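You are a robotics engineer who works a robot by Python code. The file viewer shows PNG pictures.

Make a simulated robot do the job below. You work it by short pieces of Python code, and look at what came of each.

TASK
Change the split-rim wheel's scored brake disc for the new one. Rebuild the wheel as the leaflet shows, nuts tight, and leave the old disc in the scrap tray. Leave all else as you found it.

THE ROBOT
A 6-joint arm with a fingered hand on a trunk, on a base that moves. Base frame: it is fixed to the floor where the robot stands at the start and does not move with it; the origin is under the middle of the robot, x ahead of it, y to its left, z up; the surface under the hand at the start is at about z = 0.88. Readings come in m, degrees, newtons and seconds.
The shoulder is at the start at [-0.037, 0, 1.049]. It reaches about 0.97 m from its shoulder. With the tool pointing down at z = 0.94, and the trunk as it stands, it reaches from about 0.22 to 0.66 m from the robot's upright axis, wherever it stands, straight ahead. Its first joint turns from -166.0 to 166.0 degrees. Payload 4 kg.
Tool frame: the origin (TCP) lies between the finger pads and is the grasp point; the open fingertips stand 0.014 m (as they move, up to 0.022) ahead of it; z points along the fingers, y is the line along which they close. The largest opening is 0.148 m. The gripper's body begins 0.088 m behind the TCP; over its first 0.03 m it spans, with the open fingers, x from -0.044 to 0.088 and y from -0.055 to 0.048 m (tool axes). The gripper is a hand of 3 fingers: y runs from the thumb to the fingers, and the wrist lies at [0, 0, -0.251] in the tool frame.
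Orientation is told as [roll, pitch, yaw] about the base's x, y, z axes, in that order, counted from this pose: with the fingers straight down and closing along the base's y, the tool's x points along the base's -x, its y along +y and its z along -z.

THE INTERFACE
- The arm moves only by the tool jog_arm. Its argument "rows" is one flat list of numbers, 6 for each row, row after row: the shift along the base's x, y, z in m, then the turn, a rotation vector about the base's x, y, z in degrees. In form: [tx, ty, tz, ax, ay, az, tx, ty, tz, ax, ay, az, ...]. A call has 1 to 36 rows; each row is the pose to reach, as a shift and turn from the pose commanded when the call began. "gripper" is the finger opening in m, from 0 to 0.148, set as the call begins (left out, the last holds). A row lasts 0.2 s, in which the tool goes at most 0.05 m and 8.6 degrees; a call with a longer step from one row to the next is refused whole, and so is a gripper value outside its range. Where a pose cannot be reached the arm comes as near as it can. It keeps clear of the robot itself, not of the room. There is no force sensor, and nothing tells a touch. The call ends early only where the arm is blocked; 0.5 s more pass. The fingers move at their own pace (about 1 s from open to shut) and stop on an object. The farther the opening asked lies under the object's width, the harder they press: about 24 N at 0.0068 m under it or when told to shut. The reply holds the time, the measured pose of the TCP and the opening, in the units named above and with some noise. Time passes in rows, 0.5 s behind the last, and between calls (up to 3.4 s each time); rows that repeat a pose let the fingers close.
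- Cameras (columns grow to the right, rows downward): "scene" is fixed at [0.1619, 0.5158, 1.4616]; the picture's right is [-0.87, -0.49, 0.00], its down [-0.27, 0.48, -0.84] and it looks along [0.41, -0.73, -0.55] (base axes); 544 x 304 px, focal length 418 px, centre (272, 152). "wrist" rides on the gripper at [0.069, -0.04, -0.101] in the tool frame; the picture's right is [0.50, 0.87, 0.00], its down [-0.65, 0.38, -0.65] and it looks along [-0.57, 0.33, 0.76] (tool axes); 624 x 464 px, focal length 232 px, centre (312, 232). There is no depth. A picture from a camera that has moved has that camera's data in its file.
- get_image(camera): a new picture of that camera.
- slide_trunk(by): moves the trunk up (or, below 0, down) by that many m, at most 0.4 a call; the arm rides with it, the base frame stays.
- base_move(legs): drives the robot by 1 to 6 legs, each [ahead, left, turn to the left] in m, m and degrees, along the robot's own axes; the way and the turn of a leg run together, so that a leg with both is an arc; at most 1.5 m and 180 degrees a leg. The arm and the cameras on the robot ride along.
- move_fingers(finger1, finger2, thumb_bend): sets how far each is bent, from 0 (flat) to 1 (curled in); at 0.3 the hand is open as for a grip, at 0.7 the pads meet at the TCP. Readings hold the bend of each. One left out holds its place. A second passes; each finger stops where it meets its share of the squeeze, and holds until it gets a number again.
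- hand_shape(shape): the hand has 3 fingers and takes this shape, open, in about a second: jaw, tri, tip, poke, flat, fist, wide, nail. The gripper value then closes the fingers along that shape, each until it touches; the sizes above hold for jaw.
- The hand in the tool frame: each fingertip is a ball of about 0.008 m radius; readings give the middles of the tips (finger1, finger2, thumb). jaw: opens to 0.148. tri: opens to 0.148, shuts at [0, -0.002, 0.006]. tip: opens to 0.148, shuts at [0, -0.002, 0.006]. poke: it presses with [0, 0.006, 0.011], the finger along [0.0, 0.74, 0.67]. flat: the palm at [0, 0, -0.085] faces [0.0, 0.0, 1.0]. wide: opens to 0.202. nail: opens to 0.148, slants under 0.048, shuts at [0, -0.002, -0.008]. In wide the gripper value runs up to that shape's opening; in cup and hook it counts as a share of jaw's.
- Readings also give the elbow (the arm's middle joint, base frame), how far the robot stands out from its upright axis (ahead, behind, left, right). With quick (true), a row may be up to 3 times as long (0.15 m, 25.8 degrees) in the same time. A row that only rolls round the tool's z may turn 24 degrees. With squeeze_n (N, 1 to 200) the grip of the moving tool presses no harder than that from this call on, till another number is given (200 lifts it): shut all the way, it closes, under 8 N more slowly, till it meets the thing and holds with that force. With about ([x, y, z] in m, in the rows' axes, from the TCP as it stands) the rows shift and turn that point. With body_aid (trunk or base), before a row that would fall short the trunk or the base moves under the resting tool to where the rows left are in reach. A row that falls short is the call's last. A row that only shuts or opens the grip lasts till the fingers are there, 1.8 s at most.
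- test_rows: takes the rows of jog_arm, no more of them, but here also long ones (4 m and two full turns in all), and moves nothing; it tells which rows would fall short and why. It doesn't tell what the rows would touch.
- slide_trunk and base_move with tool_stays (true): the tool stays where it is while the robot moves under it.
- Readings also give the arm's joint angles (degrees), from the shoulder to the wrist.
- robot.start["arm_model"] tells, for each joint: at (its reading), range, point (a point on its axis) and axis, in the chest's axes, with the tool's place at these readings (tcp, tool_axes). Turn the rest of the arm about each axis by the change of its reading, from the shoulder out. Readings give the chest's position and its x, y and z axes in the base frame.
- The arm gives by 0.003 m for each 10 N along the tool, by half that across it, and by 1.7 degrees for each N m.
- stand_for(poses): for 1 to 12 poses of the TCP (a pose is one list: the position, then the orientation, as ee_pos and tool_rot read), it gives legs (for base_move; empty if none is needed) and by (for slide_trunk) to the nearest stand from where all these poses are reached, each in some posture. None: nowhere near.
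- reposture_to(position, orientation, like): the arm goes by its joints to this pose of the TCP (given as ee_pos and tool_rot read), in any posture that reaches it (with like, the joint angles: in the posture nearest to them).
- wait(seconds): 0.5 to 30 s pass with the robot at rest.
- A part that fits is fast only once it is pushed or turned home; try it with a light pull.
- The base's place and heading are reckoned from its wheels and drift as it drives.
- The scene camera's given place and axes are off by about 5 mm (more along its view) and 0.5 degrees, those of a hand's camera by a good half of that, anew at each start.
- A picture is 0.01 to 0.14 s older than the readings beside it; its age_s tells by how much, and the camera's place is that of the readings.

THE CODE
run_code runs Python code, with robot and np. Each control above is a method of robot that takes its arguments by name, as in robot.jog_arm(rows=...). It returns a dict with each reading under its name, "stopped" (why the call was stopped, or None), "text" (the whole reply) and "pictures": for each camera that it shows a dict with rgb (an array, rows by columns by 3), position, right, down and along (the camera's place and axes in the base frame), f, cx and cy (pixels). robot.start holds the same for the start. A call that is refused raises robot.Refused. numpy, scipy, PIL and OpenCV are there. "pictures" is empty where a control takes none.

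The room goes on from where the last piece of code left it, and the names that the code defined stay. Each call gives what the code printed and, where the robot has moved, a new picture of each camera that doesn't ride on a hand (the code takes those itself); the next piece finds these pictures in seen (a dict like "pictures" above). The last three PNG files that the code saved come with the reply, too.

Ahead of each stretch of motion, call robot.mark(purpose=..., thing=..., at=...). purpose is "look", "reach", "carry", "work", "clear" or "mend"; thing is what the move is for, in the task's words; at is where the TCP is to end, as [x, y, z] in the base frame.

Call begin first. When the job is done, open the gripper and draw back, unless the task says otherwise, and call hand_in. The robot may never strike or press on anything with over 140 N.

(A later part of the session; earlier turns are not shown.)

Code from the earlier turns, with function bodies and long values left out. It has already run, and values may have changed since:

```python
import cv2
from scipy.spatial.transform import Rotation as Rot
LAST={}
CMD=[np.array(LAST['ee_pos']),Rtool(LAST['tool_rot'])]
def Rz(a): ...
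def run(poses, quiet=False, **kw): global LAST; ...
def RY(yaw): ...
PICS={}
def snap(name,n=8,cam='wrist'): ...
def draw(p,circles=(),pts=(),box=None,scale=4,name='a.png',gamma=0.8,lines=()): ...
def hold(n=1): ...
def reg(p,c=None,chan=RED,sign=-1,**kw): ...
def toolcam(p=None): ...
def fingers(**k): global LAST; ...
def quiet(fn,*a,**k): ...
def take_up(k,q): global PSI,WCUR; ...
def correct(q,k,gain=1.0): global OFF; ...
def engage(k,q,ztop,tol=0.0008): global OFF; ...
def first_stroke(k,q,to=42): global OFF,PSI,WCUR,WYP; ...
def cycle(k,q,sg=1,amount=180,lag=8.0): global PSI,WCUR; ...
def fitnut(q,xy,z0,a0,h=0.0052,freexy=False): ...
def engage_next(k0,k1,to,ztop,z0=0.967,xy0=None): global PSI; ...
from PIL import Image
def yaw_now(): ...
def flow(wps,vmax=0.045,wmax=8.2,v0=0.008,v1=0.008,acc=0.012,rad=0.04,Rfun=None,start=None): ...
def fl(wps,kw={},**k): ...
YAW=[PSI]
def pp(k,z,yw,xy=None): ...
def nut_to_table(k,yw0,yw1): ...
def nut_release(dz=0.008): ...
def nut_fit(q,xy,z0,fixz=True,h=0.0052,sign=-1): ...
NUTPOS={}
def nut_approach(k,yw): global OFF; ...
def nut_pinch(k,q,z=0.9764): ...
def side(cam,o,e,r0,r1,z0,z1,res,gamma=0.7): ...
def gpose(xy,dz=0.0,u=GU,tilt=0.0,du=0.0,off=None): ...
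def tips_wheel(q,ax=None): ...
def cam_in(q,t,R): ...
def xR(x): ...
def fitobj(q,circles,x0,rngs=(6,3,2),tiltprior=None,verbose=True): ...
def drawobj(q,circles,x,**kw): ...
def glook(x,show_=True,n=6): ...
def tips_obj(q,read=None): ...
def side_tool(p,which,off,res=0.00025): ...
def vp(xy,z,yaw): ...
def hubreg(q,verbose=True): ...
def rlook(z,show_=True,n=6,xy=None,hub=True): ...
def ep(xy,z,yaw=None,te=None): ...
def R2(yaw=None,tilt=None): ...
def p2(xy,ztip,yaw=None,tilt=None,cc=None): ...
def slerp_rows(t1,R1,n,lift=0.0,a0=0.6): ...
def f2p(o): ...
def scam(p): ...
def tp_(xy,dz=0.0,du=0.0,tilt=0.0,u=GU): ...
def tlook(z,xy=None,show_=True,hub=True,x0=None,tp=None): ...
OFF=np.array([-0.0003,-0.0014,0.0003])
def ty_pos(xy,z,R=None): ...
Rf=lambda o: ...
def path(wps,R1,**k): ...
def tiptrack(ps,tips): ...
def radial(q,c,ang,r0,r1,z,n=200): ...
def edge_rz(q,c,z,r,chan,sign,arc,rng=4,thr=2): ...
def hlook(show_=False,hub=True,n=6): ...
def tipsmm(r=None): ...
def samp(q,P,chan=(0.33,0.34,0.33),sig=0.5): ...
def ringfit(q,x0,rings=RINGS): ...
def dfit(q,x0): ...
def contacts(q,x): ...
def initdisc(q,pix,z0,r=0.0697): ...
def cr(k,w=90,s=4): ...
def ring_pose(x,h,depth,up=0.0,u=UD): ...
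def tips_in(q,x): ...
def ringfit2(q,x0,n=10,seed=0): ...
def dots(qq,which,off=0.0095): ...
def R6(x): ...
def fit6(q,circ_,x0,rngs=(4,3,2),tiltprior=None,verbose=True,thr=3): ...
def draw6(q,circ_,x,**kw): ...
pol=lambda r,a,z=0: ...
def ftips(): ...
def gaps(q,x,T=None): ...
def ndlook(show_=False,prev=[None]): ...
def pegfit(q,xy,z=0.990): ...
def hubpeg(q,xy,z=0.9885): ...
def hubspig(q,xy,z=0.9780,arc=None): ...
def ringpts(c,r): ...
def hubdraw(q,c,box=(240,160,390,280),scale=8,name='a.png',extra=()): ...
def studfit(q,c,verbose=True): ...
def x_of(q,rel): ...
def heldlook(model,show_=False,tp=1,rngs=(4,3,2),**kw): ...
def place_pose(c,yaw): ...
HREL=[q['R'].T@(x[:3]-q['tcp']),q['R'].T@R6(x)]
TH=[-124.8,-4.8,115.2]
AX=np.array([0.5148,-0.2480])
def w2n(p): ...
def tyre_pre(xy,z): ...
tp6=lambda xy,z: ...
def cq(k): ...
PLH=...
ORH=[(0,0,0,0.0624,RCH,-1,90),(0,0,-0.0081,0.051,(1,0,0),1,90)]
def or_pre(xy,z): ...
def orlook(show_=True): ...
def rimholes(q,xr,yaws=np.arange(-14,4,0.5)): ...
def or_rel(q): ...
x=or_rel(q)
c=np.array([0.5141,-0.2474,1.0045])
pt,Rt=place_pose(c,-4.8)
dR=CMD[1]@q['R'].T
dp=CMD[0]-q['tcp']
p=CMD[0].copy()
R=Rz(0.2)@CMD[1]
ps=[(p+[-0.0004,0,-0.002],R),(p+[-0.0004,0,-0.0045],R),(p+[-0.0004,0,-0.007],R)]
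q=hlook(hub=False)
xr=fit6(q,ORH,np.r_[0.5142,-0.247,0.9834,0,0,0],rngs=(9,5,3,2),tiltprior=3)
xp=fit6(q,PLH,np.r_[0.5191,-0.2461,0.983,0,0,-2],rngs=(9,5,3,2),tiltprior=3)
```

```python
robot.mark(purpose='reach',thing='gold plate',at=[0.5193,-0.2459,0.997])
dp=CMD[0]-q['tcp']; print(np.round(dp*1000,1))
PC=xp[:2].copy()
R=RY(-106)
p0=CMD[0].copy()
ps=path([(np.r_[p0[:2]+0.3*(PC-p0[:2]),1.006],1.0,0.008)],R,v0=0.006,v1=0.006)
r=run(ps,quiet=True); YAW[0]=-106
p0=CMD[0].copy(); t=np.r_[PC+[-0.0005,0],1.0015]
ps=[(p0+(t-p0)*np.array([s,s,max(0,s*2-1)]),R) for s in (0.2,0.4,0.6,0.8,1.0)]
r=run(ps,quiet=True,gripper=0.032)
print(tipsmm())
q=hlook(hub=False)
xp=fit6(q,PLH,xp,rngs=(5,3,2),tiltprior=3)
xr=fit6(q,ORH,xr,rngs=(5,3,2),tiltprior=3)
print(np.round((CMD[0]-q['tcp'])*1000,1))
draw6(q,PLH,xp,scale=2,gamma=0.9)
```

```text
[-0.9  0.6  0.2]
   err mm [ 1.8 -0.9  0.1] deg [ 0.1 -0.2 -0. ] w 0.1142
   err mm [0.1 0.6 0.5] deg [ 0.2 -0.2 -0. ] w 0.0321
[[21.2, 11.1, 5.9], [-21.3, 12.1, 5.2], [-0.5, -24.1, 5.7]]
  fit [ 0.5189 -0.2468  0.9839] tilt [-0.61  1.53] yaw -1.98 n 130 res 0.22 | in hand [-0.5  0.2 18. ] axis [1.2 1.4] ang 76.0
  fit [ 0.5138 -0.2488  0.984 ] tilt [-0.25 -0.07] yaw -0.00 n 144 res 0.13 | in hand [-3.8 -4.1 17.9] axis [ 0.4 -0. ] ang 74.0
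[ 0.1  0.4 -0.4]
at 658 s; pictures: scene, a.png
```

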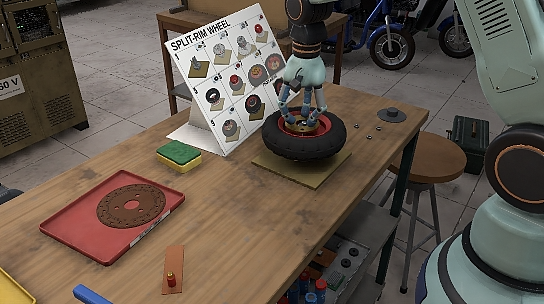

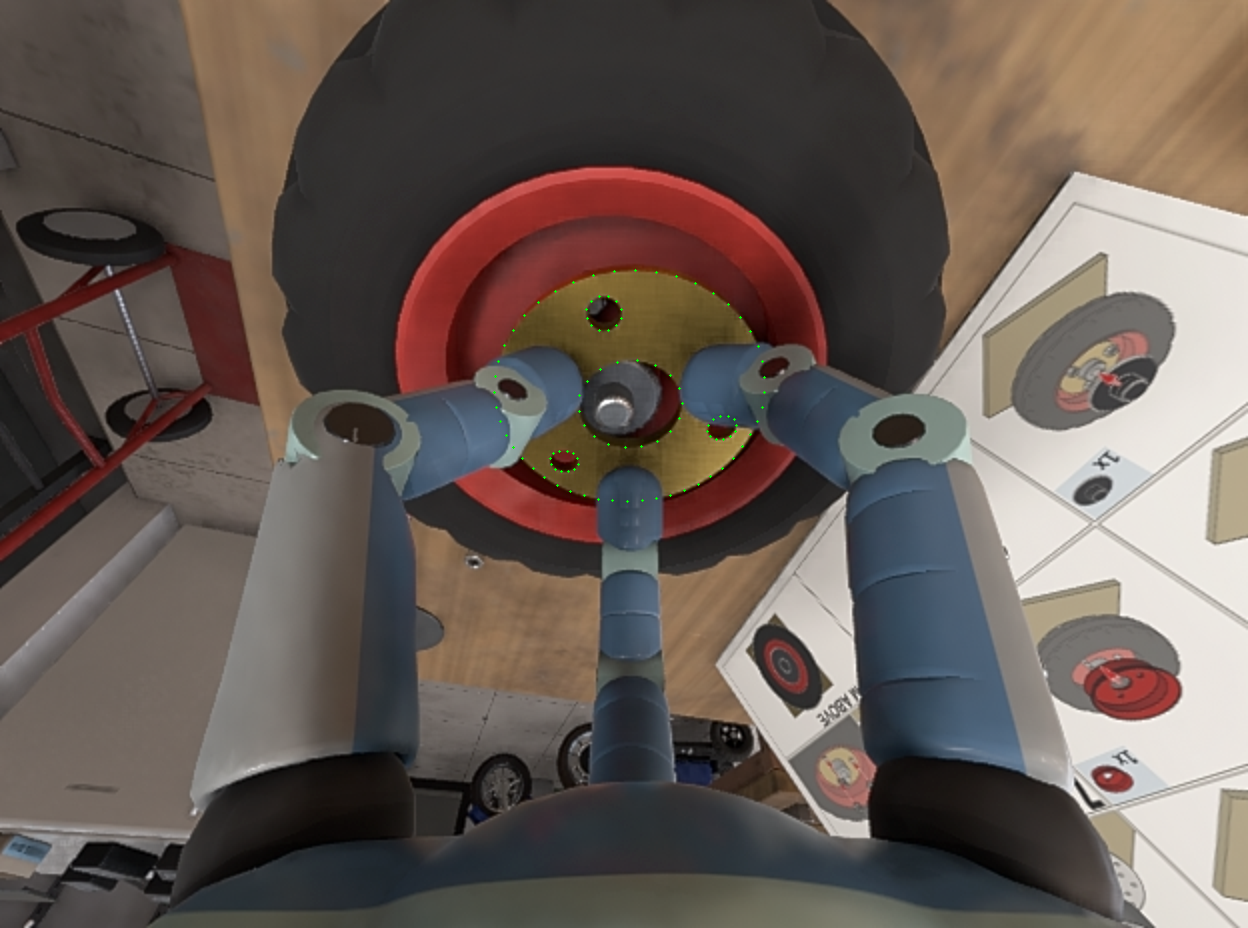

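```python
hp=hubpeg(q,AX[:2],z=0.9895); hs=hubspig(q,AX[:2],z=0.979); print(hp,hs,xr[:2])
hc=(hp+hs+xr[:2])/3; d=hc-xp[:2]; print(np.round(d*1000,1))
robot.mark(purpose='work',thing='gold plate',at=[float(hc[0]),float(hc[1]),0.996])
p0=CMD[0].copy()
ps=[(p0+[0,0,-0.003],RY(-106)),(p0+[0,0,-0.0052],RY(-106))]
for s in (0.1,0.35,0.6,0.85,1.05): ps.append((p0+np.r_[d*s,-0.0055],RY(-106-2.8*min(1,s*1.3))))
r=run(ps,quiet=True); YAW[0]=-108.8
print(tipsmm())
q=hlook(hub=False)
xr=fit6(q,ORH,xr,rngs=(5,3,2),tiltprior=3)
for z in (0.982,0.967):
    x_=fit6(q,PLH,np.r_[hc,z,0,0,-4.8],rngs=(5,3,2),tiltprior=3)
draw6(q,PLH,x_,scale=2,gamma=0.9)
```

```text
[ 0.51406207 -0.24698813] [ 0.51384078 -0.24786042] [ 0.51379927 -0.24876972]
[-5.  -1.1]
   err mm [0.9 0.3 1.4] deg [ 0.2  0.  -0.2] w 0.0313
[[21.2, 11.1, 5.9], [-19.9, 11.4, 6.4], [0.1, -21.5, 4.7]]
  fit [ 0.5145 -0.2484  0.9825] tilt [-0.31 -0.05] yaw -0.00 n 138 res 0.15 | in hand [-0.7 -0.2 14.6] axis [ 0.5 -0.2] ang 71.1
  fit [ 0.5192 -0.2465  0.9829] tilt [-0.31  0.72] yaw -2.35 n 130 res 0.23 | in hand [ 2.6  3.7 14.2] axis [0.7 0.6] ang 73.4
  fit [ 0.5131 -0.2459  0.974 ] tilt [9.08 0.7 ] yaw -6.80 n 43 res 0.81 | in hand [ 1.2 -2.3 23.1] axis [-8.1  3.6] ang 77.8
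at 660 s; pictures: scene, a.png
```

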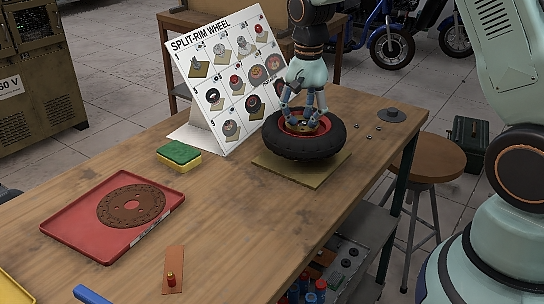

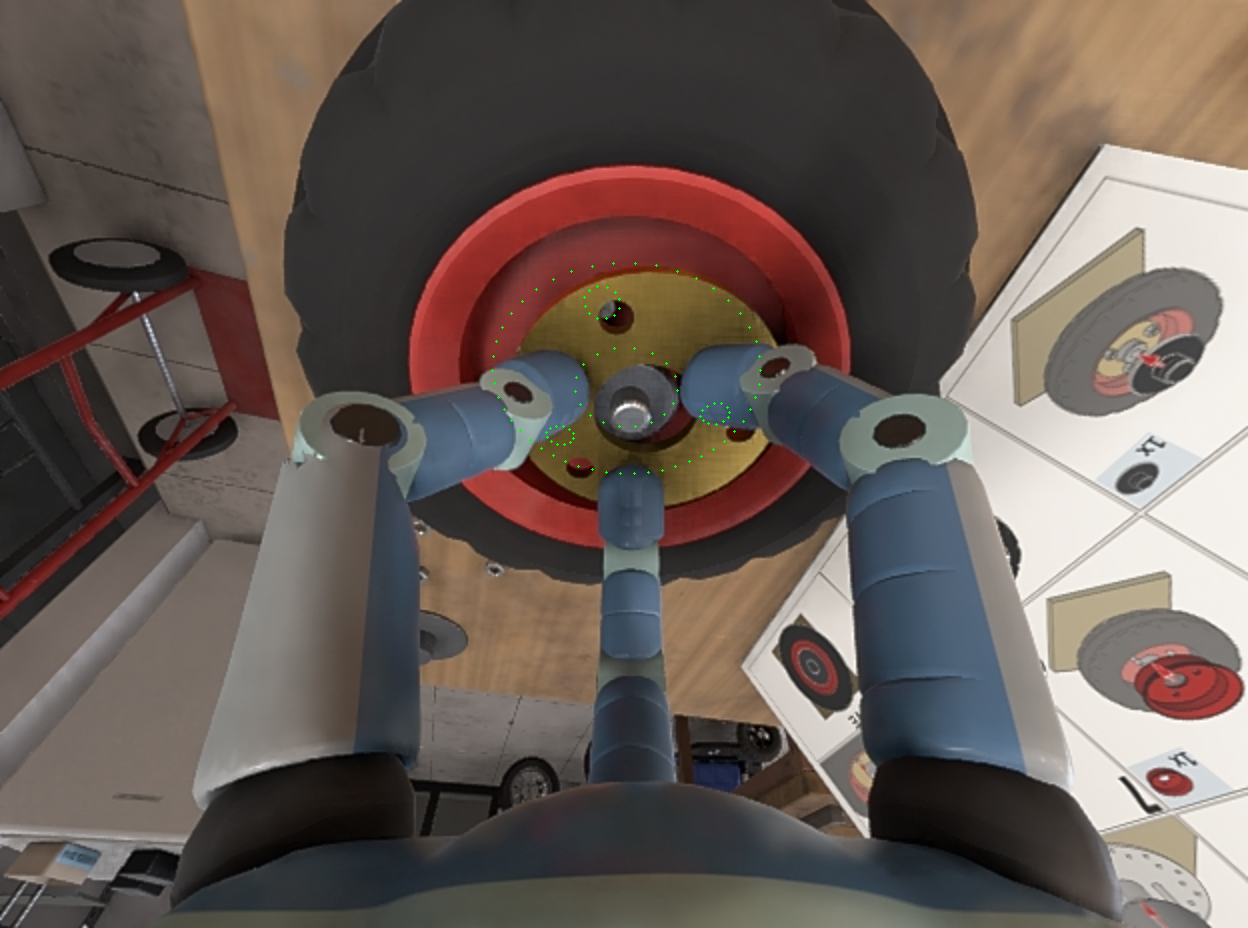

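```python
robot.mark(purpose='reach',thing='gold plate',at=[0.5143,-0.2475,0.9925])
p0=CMD[0].copy()
r=run([(p0+[0,0,0.007],CMD[1].copy())],quiet=True)
t=np.r_[0.5140,-0.2477,0.9955]
ps=[]
for s in (0.2,0.4,0.6,0.8,1.0):
    ps.append((np.r_[p0[:2]+(t[:2]-p0[:2])*s,1.003-max(0,s-0.6)/0.4*0.004],RY(-108.8+s*35.8)))
ps.append((t,RY(-73)))
r=run(ps,quiet=True,gripper=0.088); YAW[0]=-73
print(tipsmm())
def plook(show_=True,z=None):
    global xr,xp
    q=hlook(hub=False)
    xr=fit6(q,ORH,xr,rngs=(5,3,2),tiltprior=1)
    x0=xp.copy()
    if z is not None: x0[2]=z
    xp=fit6(q,PLH,x0,rngs=(6,4,3,2),tiltprior=3); q['xp']=xp; q['xr']=xr
    dz=xr[2]-0.9828
    hp=hubpeg(q,xr[:2],z=0.9885+dz); hs=hubspig(q,xr[:2],z=0.978+dz); q['hc']=(hp+hs+xr[:2])/3
    print('  peg',np.round(hp,4),'spig',np.round(hs,4),'plate-hub',np.round((xp[:2]-q['hc'])*1000,1),'plate z %.4f'%(xp[2]-dz),'cmd-prior',np.round((CMD[0]-q['tcp'])*1000,1))
    for n_,tip in zip(('f1','f2','th'),LAST['fingertips']):
        w=q['tcp']+q['R']@np.array(tip); a=w-xr[:3]; b=R6(xp).T@(w-xp[:3])
        print('   ',n_,'rim r %.4f z %.4f ang %.0f | plate r %.4f dz %.4f'%(np.hypot(*a[:2]),a[2]+0.9828,np.degrees(np.arctan2(a[1],a[0])),np.hypot(*b[:2]),b[2]))
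    if show_: draw6(q,PLH,xp,box=(150,40,480,320),scale=3.6,gamma=0.8)
    return q
xp=np.r_[0.5192,-0.2465,0.9829,-0.3,1.2,-2.35]
q=plook()
```

```text
err mm [-0.1 -0.2 -0.3] deg [ 0.1  0.1 -0.2] w 0.0323
   err mm [ 0.6  0.4 -0.1] deg [0.3 0.1 0. ] w 0.0879
[[45.7, 25.7, 6.6], [-45.4, 25.3, 6.4], [0.1, -51.9, 6.3]]
  fit [ 0.5144 -0.249   0.9837] tilt [-0.15 -0.13] yaw -0.00 n 139 res 0.14 | in hand [-1.2 -0.8 11.7] axis [ 0.4 -0.1] ang 107.0
  fit [ 0.5188 -0.2474  0.9838] tilt [-0.43  1.42] yaw -2.79 n 162 res 0.16 | in hand [-0.9  3.9 11.6] axis [0.3 1.5] ang 109.8
  peg [ 0.5136 -0.2476] spig [ 0.5142 -0.2482] plate-hub [4.8 0.9] plate z 0.9829 cmd-prior [-0.8 -0.   0.1]
    f1 rim r 0.0538 z 0.9881 ang 78 | plate r 0.0514 dz 0.0058
    f2 rim r 0.0514 z 0.9879 ang -42 | plate r 0.0493 dz 0.0056
    th rim r 0.0511 z 0.9882 ang -164 | plate r 0.0559 dz 0.0039
at 662 s; pictures: scene, a.png
```

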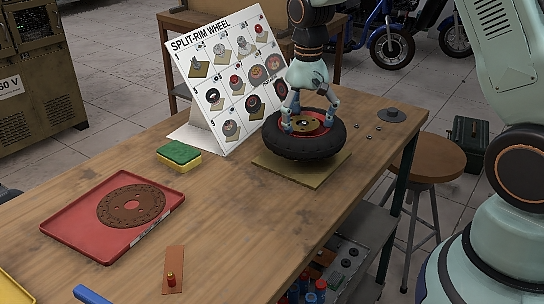

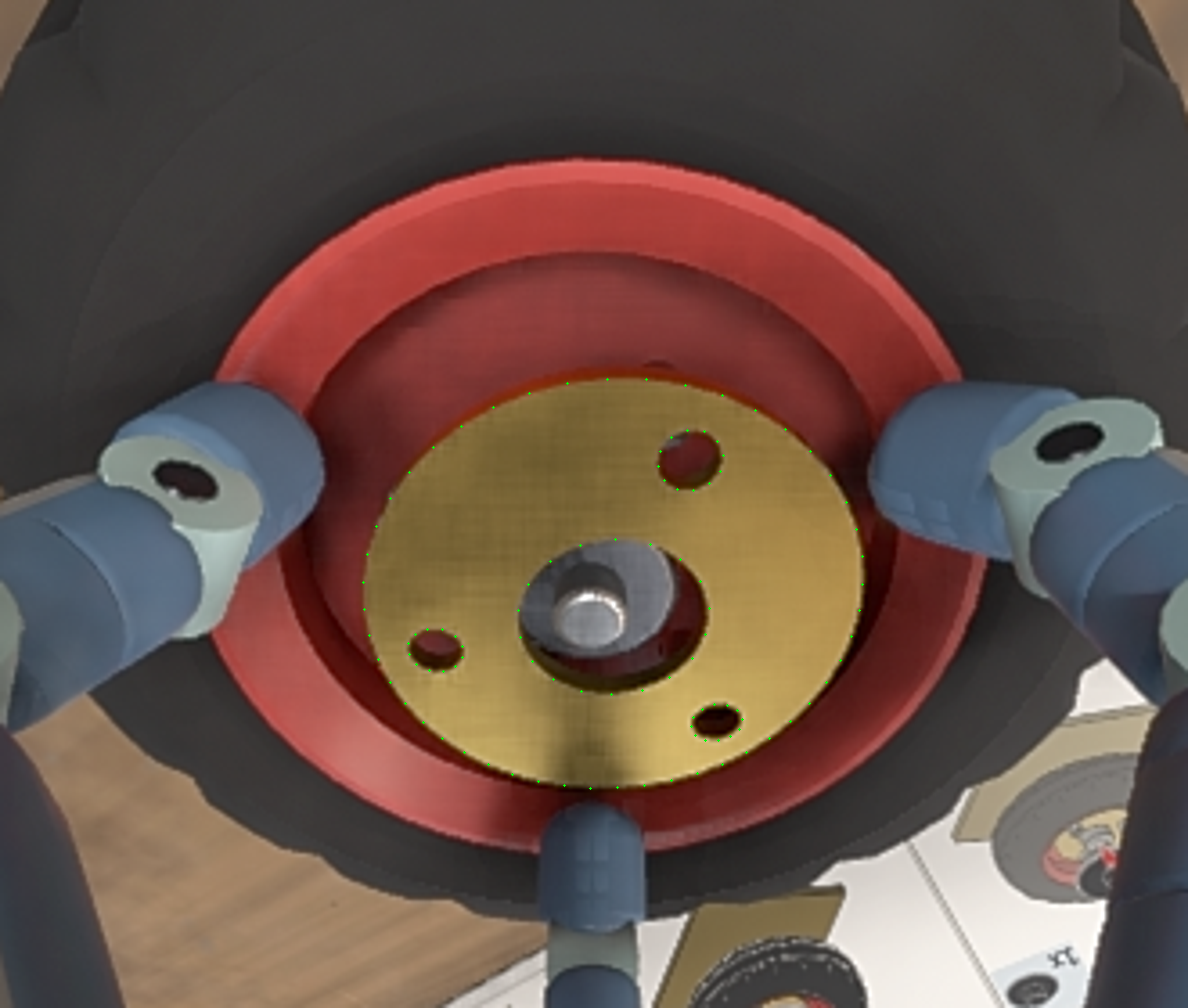

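```python
robot.mark(purpose='work',thing='gold plate',at=[0.5143,-0.2475,0.9915])
p0=CMD[0].copy(); sh=q['hc']-q['tcp'][:2]; print(np.round(sh*1000,1))
r=run([(p0+np.r_[sh,-0.0028],RY(-73))],quiet=True,gripper=0.084)
print(tipsmm())
r=run([(p0+np.r_[sh,-0.0042],RY(-73))],quiet=True,gripper=0.078)
print(tipsmm())
q=plook()
```

```text
[-0.8 -0.6]
   err mm [-0.7  0.5  0.7] deg [ 0.3  0.1 -0.1] w 0.0743
[[38.2, 21.6, 5.4], [-39.7, 22.1, 6.5], [0.3, -44.5, 5.6]]
   err mm [ 0.2 -0.5 -0.2] deg [ 0.3  0.1 -0.1] w 0.0791
[[40.8, 24.5, 6.3], [-41.1, 23.6, 6.4], [-0.2, -47.5, 6.1]]
  fit [ 0.5137 -0.2483  0.984 ] tilt [-0.15 -0.11] yaw -0.00 n 146 res 0.13 | in hand [0.4 0.7 7.8] axis [ 0.4 -0.1] ang 106.9
  fit [ 0.5198 -0.246   0.9805] tilt [5.94 1.33] yaw -2.27 n 33 res 0.88 | in hand [ 0.7  7.2 11.2] axis [-5.8 -0.4] ang 109.1
  peg [ 0.5137 -0.2465] spig [ 0.5138 -0.2472] plate-hub [6.1 1.3] plate z 0.9794 cmd-prior [ 0.   0.5 -0.5]
    f1 rim r 0.0469 z 0.9845 ang 76 | plate r 0.0440 dz 0.0007
    f2 rim r 0.0474 z 0.9840 ang -44 | plate r 0.0443 dz 0.0089
    th rim r 0.0482 z 0.9845 ang -162 | plate r 0.0546 dz 0.0056
at 663 s; pictures: scene, a.png
```

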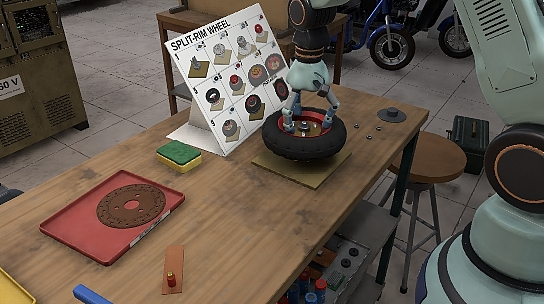

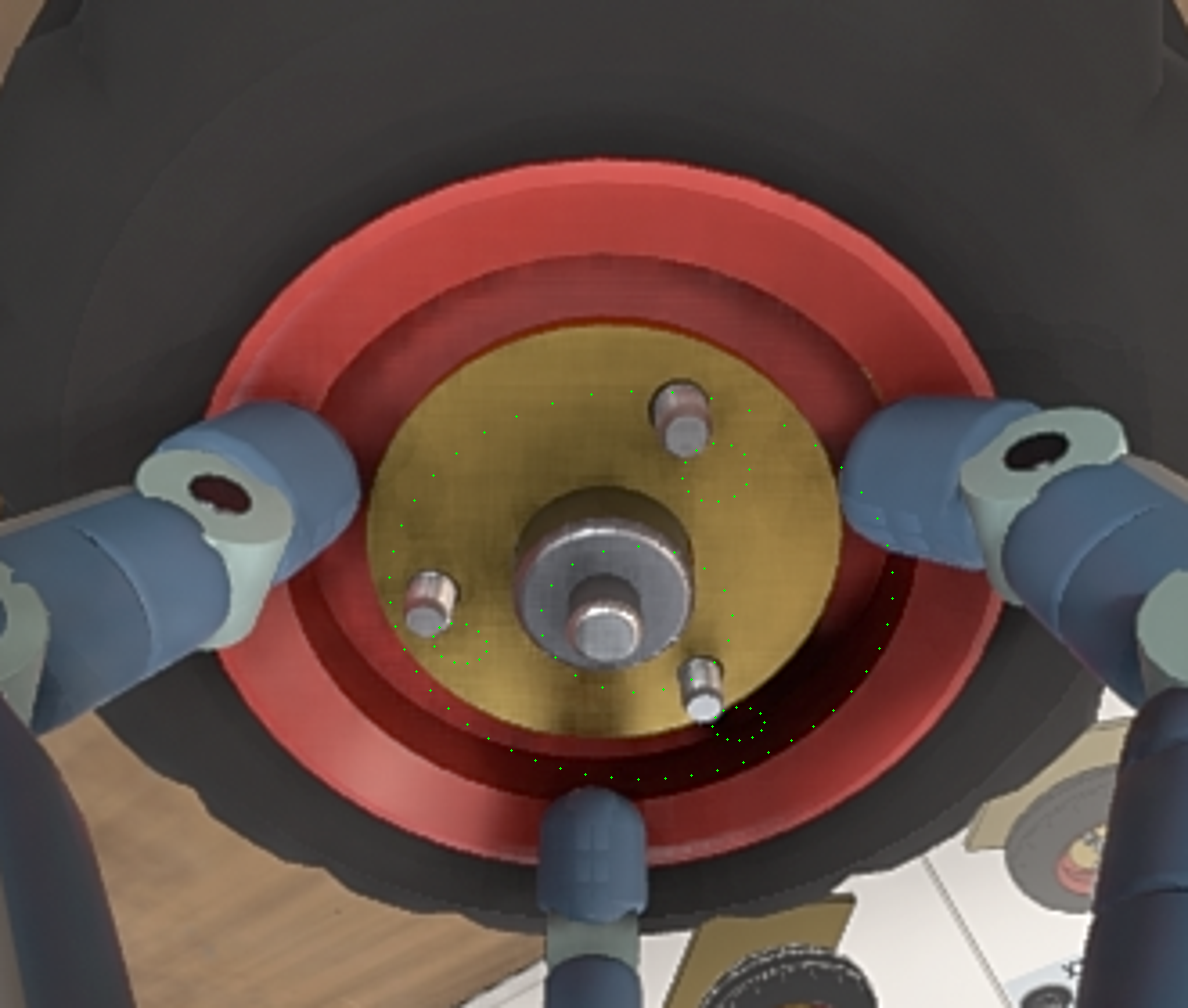

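```python
xp=fit6(q,PLH[:1],np.r_[xr[:2],0.9685,0,0,-4.8],rngs=(6,4,3,2),tiltprior=3); print('plate top',xp[2]-(xr[2]-0.9828))
m,ang=studfit(q,q['hc'])
print(AX,TH,OFF,NUTPOS)
```

```text
fit [ 0.514  -0.2476  0.9686] tilt [ 0.05 -0.25] yaw -4.80 n 90 res 0.09 | in hand [ 0.9  1.1 23.2] axis [ 0.3 -0.2] ang 111.7
plate top 0.9674035361291384
  studs [ 0.5145 -0.2481] r [0.0303 0.0303 0.0303] ang [-124.8   -4.8  115.2]
[ 0.5148 -0.248 ] [-124.8, -4.8, 115.2] [-0.0003 -0.0014  0.0003] {1: (array([ 0.45000937, -0.47554821]), np.float64(8.199660049057414), array([885.00000114,   8.19966005,   0.30821852,  -0.31053904,  12.99050455])), 0: (array([ 0.40164614, -0.43727817]), np.float64(18.38369769853862), array([885.00000078,  18.3836977 ,  -0.32883959,  -0.00219872,  12.96565094])), 2: (array([ 0.39358687, -0.49484365]), np.float64(1.7619626586245734), array([884.999999  ,   1.76196266,  -0.61643331,   0.08451183,  12.86681611]))}
at 663 s; pictures: none, as the robot has not moved
```

```python
RIM=np.array([0.5143,-0.2483,0.9834,0.0624])
pk=list(PICS)[-1]; qr=reg(PICS[pk]); m,ang=studfit(qr,AX); print(hubpeg(qr,AX),hubspig(qr,AX))
AX=m.copy(); STUD=[AX+pol(0.03,a)[:2] for a in TH]; print(STUD)
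NUT=[w2n(NUTPOS[k][0]) for k in range(3)]; NUTA=[NUTPOS[k][1]+0.5 for k in range(3)]; print(NUT,NUTA)
robot.mark(purpose='clear',thing='gold plate',at=[0.50,-0.28,1.035])
p0=CMD[0].copy()
r=fl([(p0+[0,0,0.02],-73,0.02),(p0+[-0.012,-0.025,0.045],-70)],v0=0.008,v1=0.02,rad=0.015)
r=robot.hand_shape(shape='nail'); LAST=r; print(r['stopped'],r['shape'],r['bend'],tipsmm(),r['gripper_width'])
robot.mark(purpose='reach',thing='nut',at=[float(NUT[0][0]),float(NUT[0][1]),0.89])
yw=NUTA[0]-60
r=fl([(np.r_[NUT[0]+[0.01,0.02],1.03],yw-4),(np.r_[NUT[0],0.97],yw),(np.r_[NUT[0],0.925],yw,0.025)],kw=dict(gripper=0.024,squeeze_n=5),v0=0.02,v1=0.008,rad=0.05)
print(tipsmm(),LAST['gripper_width'])
q=hlook(hub=False)
draw(q,scale=2,name='a.png',pts=[q['tcp']+q['R']@np.array(t) for t in LAST['fingertips']]+[np.r_[n_,0.885] for n_ in NUT]);
```

```text
reg shift mm [ 0.55 -0.01 -0.67] tcp [ 0.5137 -0.2488  0.9911] n 70 res 0.12
  studs [ 0.5147 -0.2478] r [0.0302 0.0301 0.0302] ang [-124.8   -4.8  115.2]
[ 0.51461024 -0.24664847] [ 0.51458008 -0.24735611]
[array([ 0.49757669, -0.27246195]), array([ 0.54459288, -0.25033781]), array([ 0.50192472, -0.22068266])]
[array([ 0.40935642, -0.43303197]), array([ 0.45805177, -0.47087851]), array([ 0.4017998 , -0.49066558])] [np.float64(18.88369769853862), np.float64(8.699660049057414), np.float64(2.261962658624573)]
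   err mm [ 0.6 -2.6  2. ] deg [ 0.1 -0.2 -0.2] w 0.0786
   rows 3 t 664.2 pos [0.5018, -0.2759, 1.0383] rot [0.2, 0.0, -70.2] bend [0.49, 0.49, 0.49] q7 -49.1
None nail [0.31, 0.31, 0.32] [[70.2, 40.1, 5.6], [-69.8, 39.9, 5.5], [0.3, -81.2, 7.1]] 0.1407
   err mm [ 0.  -1.7  1. ] deg [ 0.1 -0.1 -0.1] w 0.0276
   rows 9 t 667.4 pos [0.4094, -0.4347, 0.926] rot [0.1, 0.0, -41.2] bend [0.69, 0.69, 0.55] q7 -102.0
[[17.4, 10.3, -7.6], [-17.0, 10.4, -8.0], [-0.4, -23.7, -7.9]] 0.0276
at 667 s; pictures: scene, a.png
```

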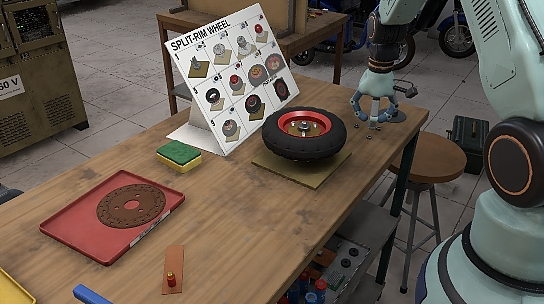

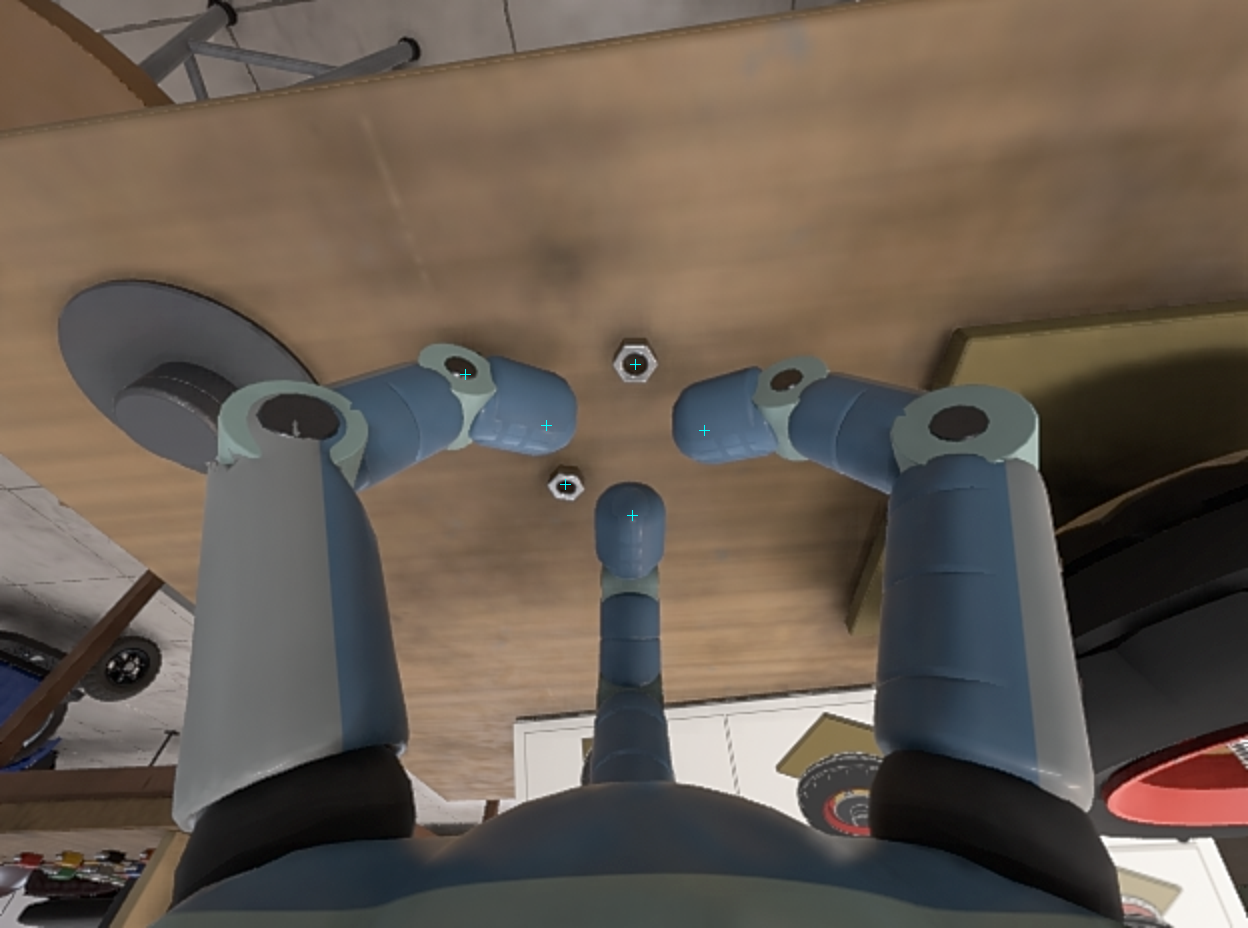

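```python
xy,a,y=nut_fit(q,NUT[0],0.885)
dp=CMD[0]-q['tcp']; print(np.round(dp*1000,1))
xy2,a2,_=nut_fit(q,NUT[1],0.885); NUT[1]=xy2
yw=a-60
t=np.r_[xy+dp[:2]*0.5,0.8875]
r=fl([(np.r_[t[:2],0.90],yw,0.02),(t,yw,0.008)],v0=0.008,v1=0.004)
print(tipsmm(),LAST['gripper_width'])
q=hlook(hub=False); xy,a,y=nut_fit(q,xy,0.885); print('in hand',np.round(q['R'].T@(np.r_[xy,0.885]-q['tcp'])*1000,1),np.round((CMD[0]-q['tcp'])*1000,1))
draw(q,scale=5,box=(200,140,430,320),name='a.png',pts=[q['tcp']+q['R']@np.array(t) for t in LAST['fingertips']]+[np.r_[xy,0.885]]);
```

```text
nut xy [ 0.4092 -0.4329] z 0.8850 corner 18.9 af 13.3 44 0.11
[-0.7  1.9 -1.1]
  nut xy [ 0.46   -0.4712] z 0.8850 corner 9.4 af 13.4 33 0.09
   err mm [ 0.8 -0.4 -0.1] deg [ 0.1 -0.1 -0.1] w 0.0242
   rows 4 t 668.6 pos [0.4097, -0.4323, 0.8874] rot [0.1, 0.0, -41.2] bend [0.69, 0.69, 0.57] q7 -102.5
[[17.4, 10.3, -7.6], [-17.0, 10.4, -8.0], [0.2, -19.4, -8.5]] 0.0242
  nut xy [ 0.4104 -0.4334] z 0.8850 corner 18.8 af 13.4 51 0.1
in hand [-0.4 -0.1  2.9] [-1.3  1.2 -0.4]
at 669 s; pictures: scene, a.png
```

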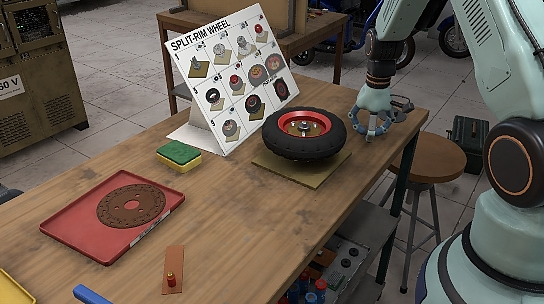

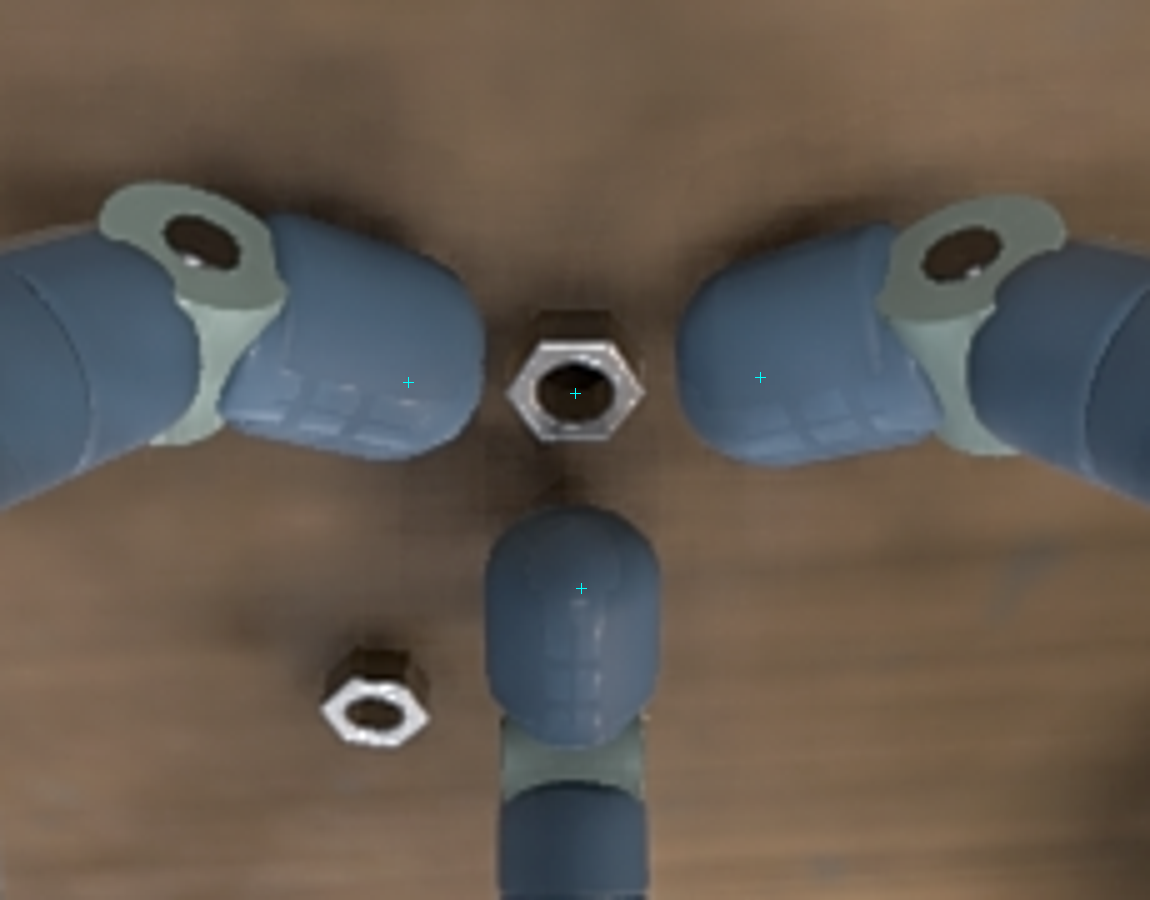

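```python
p0=CMD[0].copy(); R=CMD[1].copy()
r=run([(np.r_[p0[:2],0.883],R),(np.r_[p0[:2],0.8795],R),(np.r_[p0[:2],0.878],R)],quiet=True)
print(tipsmm(),LAST['ee_pos'])
q=hlook(hub=False); xy,a,y=nut_fit(q,xy,0.885); print('in hand',np.round(q['R'].T@(np.r_[xy,0.885]-q['tcp'])*1000,1),np.round((CMD[0]-q['tcp'])*1000,1))
draw(q,scale=5,box=(200,140,430,320),name='a.png',pts=[q['tcp']+q['R']@np.array(t) for t in LAST['fingertips']]+[np.r_[xy,0.885]]);
```

```text
err mm [ 0.5 -2.   0.6] deg [ 0.  -0.1 -0.1] w 0.0245
[[17.1, 10.1, -8.4], [-17.3, 10.3, -9.4], [0.3, -19.0, -8.6]] [0.4094, -0.4339, 0.8786]
  nut xy [ 0.4095 -0.4339] z 0.8850 corner 18.7 af 13.2 53 0.1
in hand [ 0.3 -0.1 -6.4] [-0.9  2.2 -0.6]
at 670 s; pictures: scene, a.png
```

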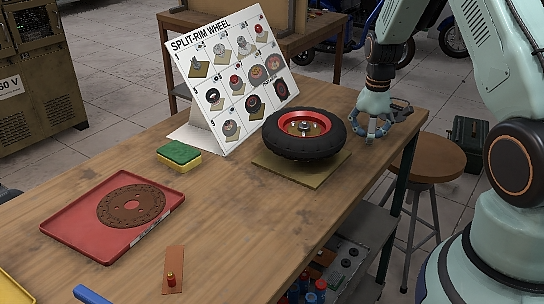

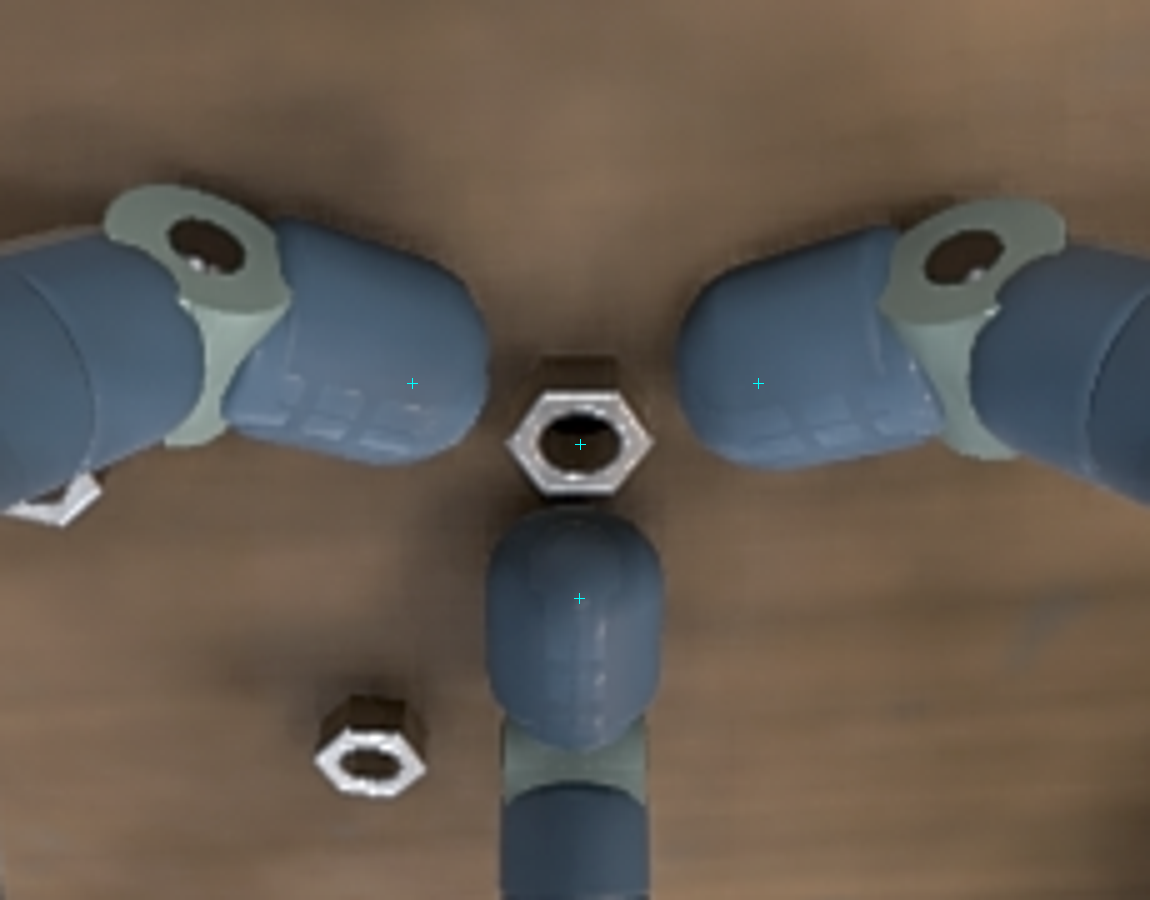

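```python
p0=CMD[0].copy(); R=CMD[1].copy()
r=run(hold(1),quiet=True,gripper=0.0,squeeze_n=5); print(tipsmm(),LAST['time_s'])
robot.mark(purpose='carry',thing='nut',at=[float(STUD[1][0]),float(STUD[1][1]),0.972])
r=run([(p0+[0,0,0.005],R),(p0+[0,0,0.013],R),(p0+[0,0,0.021],R)],quiet=True); print(tipsmm())
q=hlook(hub=False)
draw(q,scale=8,box=(250,170,380,290),name='a.png',pts=[q['tcp']+q['R']@np.array(t) for t in LAST['fingertips']]);
```

```text
err mm [ 0.2 -2.2  0.9] deg [ 0.  -0.1 -0.1] w 0.0116
[[12.3, 7.1, -7.9], [-12.0, 6.1, -8.1], [-0.1, -13.6, -8.1]] 670.3
   err mm [-0.1 -0.6  1. ] deg [ 0.  -0.1 -0.1] w 0.0115
[[10.7, 5.9, -9.3], [-11.0, 7.0, -8.5], [0.7, -12.4, -9.0]]
at 671 s; pictures: scene, a.png
```

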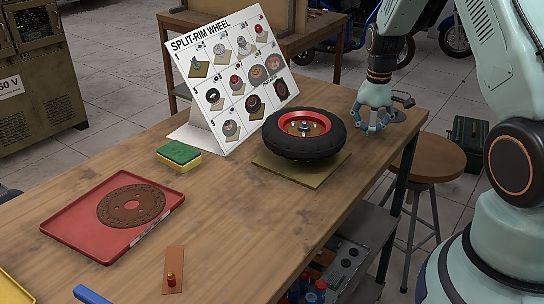

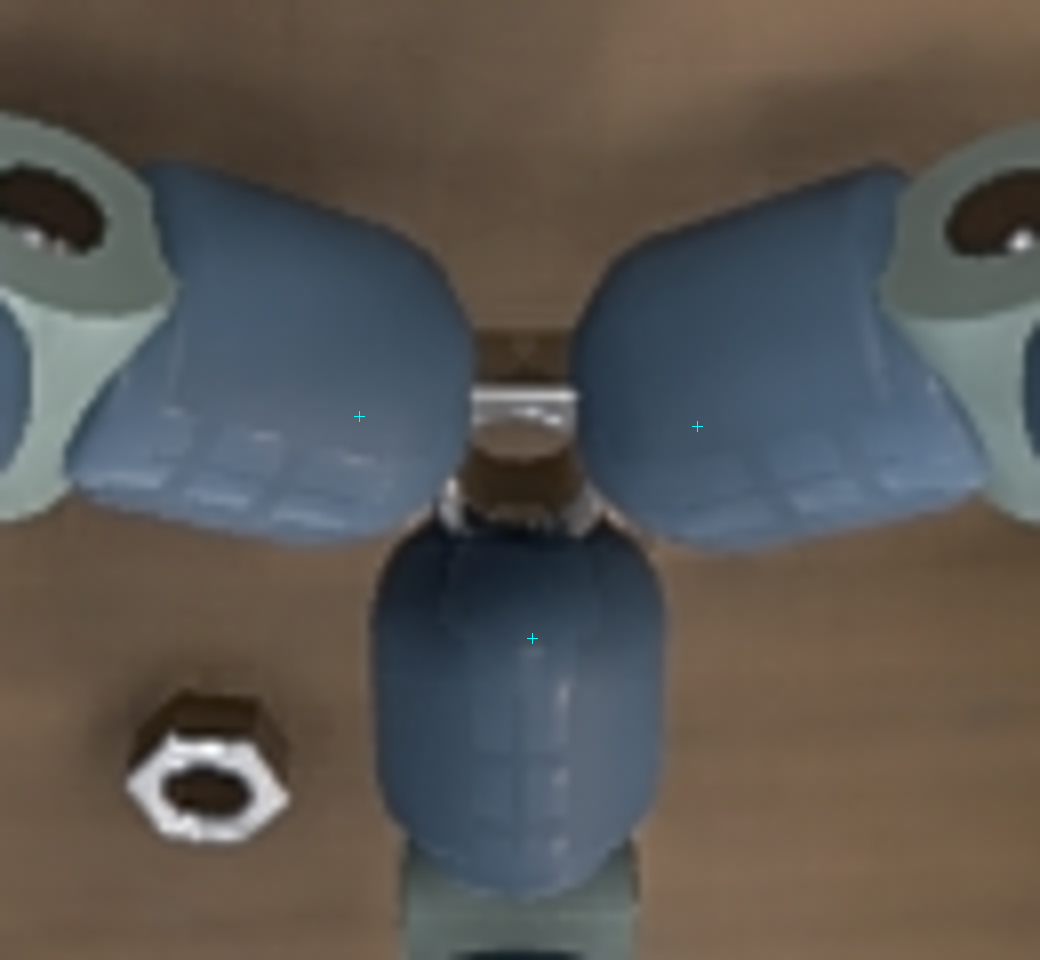

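```python
pk=list(PICS)[-1]; tc=toolcam(PICS[pk])
def ray(u,v):
    d=tc['along']+tc['right']*(u-tc['cx'])/tc['f']+tc['down']*(v-tc['cy'])/tc['f']; return d/np.linalg.norm(d)
def onplane(u,v,n,off):
    d=ray(u,v); s=(off-n@tc['position'])/(n@d); return tc['position']+s*d
e1=np.array([0.866,0.5,0]); n1=np.array([0.5,-0.866,0]); e3=np.array([0,-1,0.]); n3=np.array([1.,0,0])
Image.fromarray(cv2.resize(PICS[pk]['rgb'][120:330,190:450],None,fx=5,fy=5,interpolation=cv2.INTER_CUBIC)).save('a.png')
for off in (0.008,0.010):
    for nm_,(u,v) in dict(axle=(250+1018/8,170+215/8),linkback=(250+880/8,170+168/8)).items():
        P=onplane(u,v,n1,off); print(nm_,off,'rho %.4f z %.4f'%(P@e1,P[2]))
    for nm_,(u,v) in dict(axle=(250+42/8,170+210/8),linkback=(250+165/8,170+160/8)).items():
        P=onplane(u,v,n3,off); print('th',nm_,off,'rho %.4f z %.4f'%(P@e3,P[2]))
s=snap('sc_nail',6,'scene'); Image.fromarray(cv2.resize(s['rgb'][80:160,330:420],None,fx=12,fy=12,interpolation=cv2.INTER_CUBIC)).save('b.png')
```

```text
axle 0.008 rho 0.0347 z -0.0135
linkback 0.008 rho 0.0284 z -0.0034
th axle 0.008 rho 0.0351 z -0.0136
th linkback 0.008 rho 0.0294 z -0.0036
axle 0.01 rho 0.0348 z -0.0163
linkback 0.01 rho 0.0287 z -0.0066
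th axle 0.01 rho 0.0353 z -0.0165
th linkback 0.01 rho 0.0298 z -0.0068
at 671 s; pictures: a.png, b.png
```

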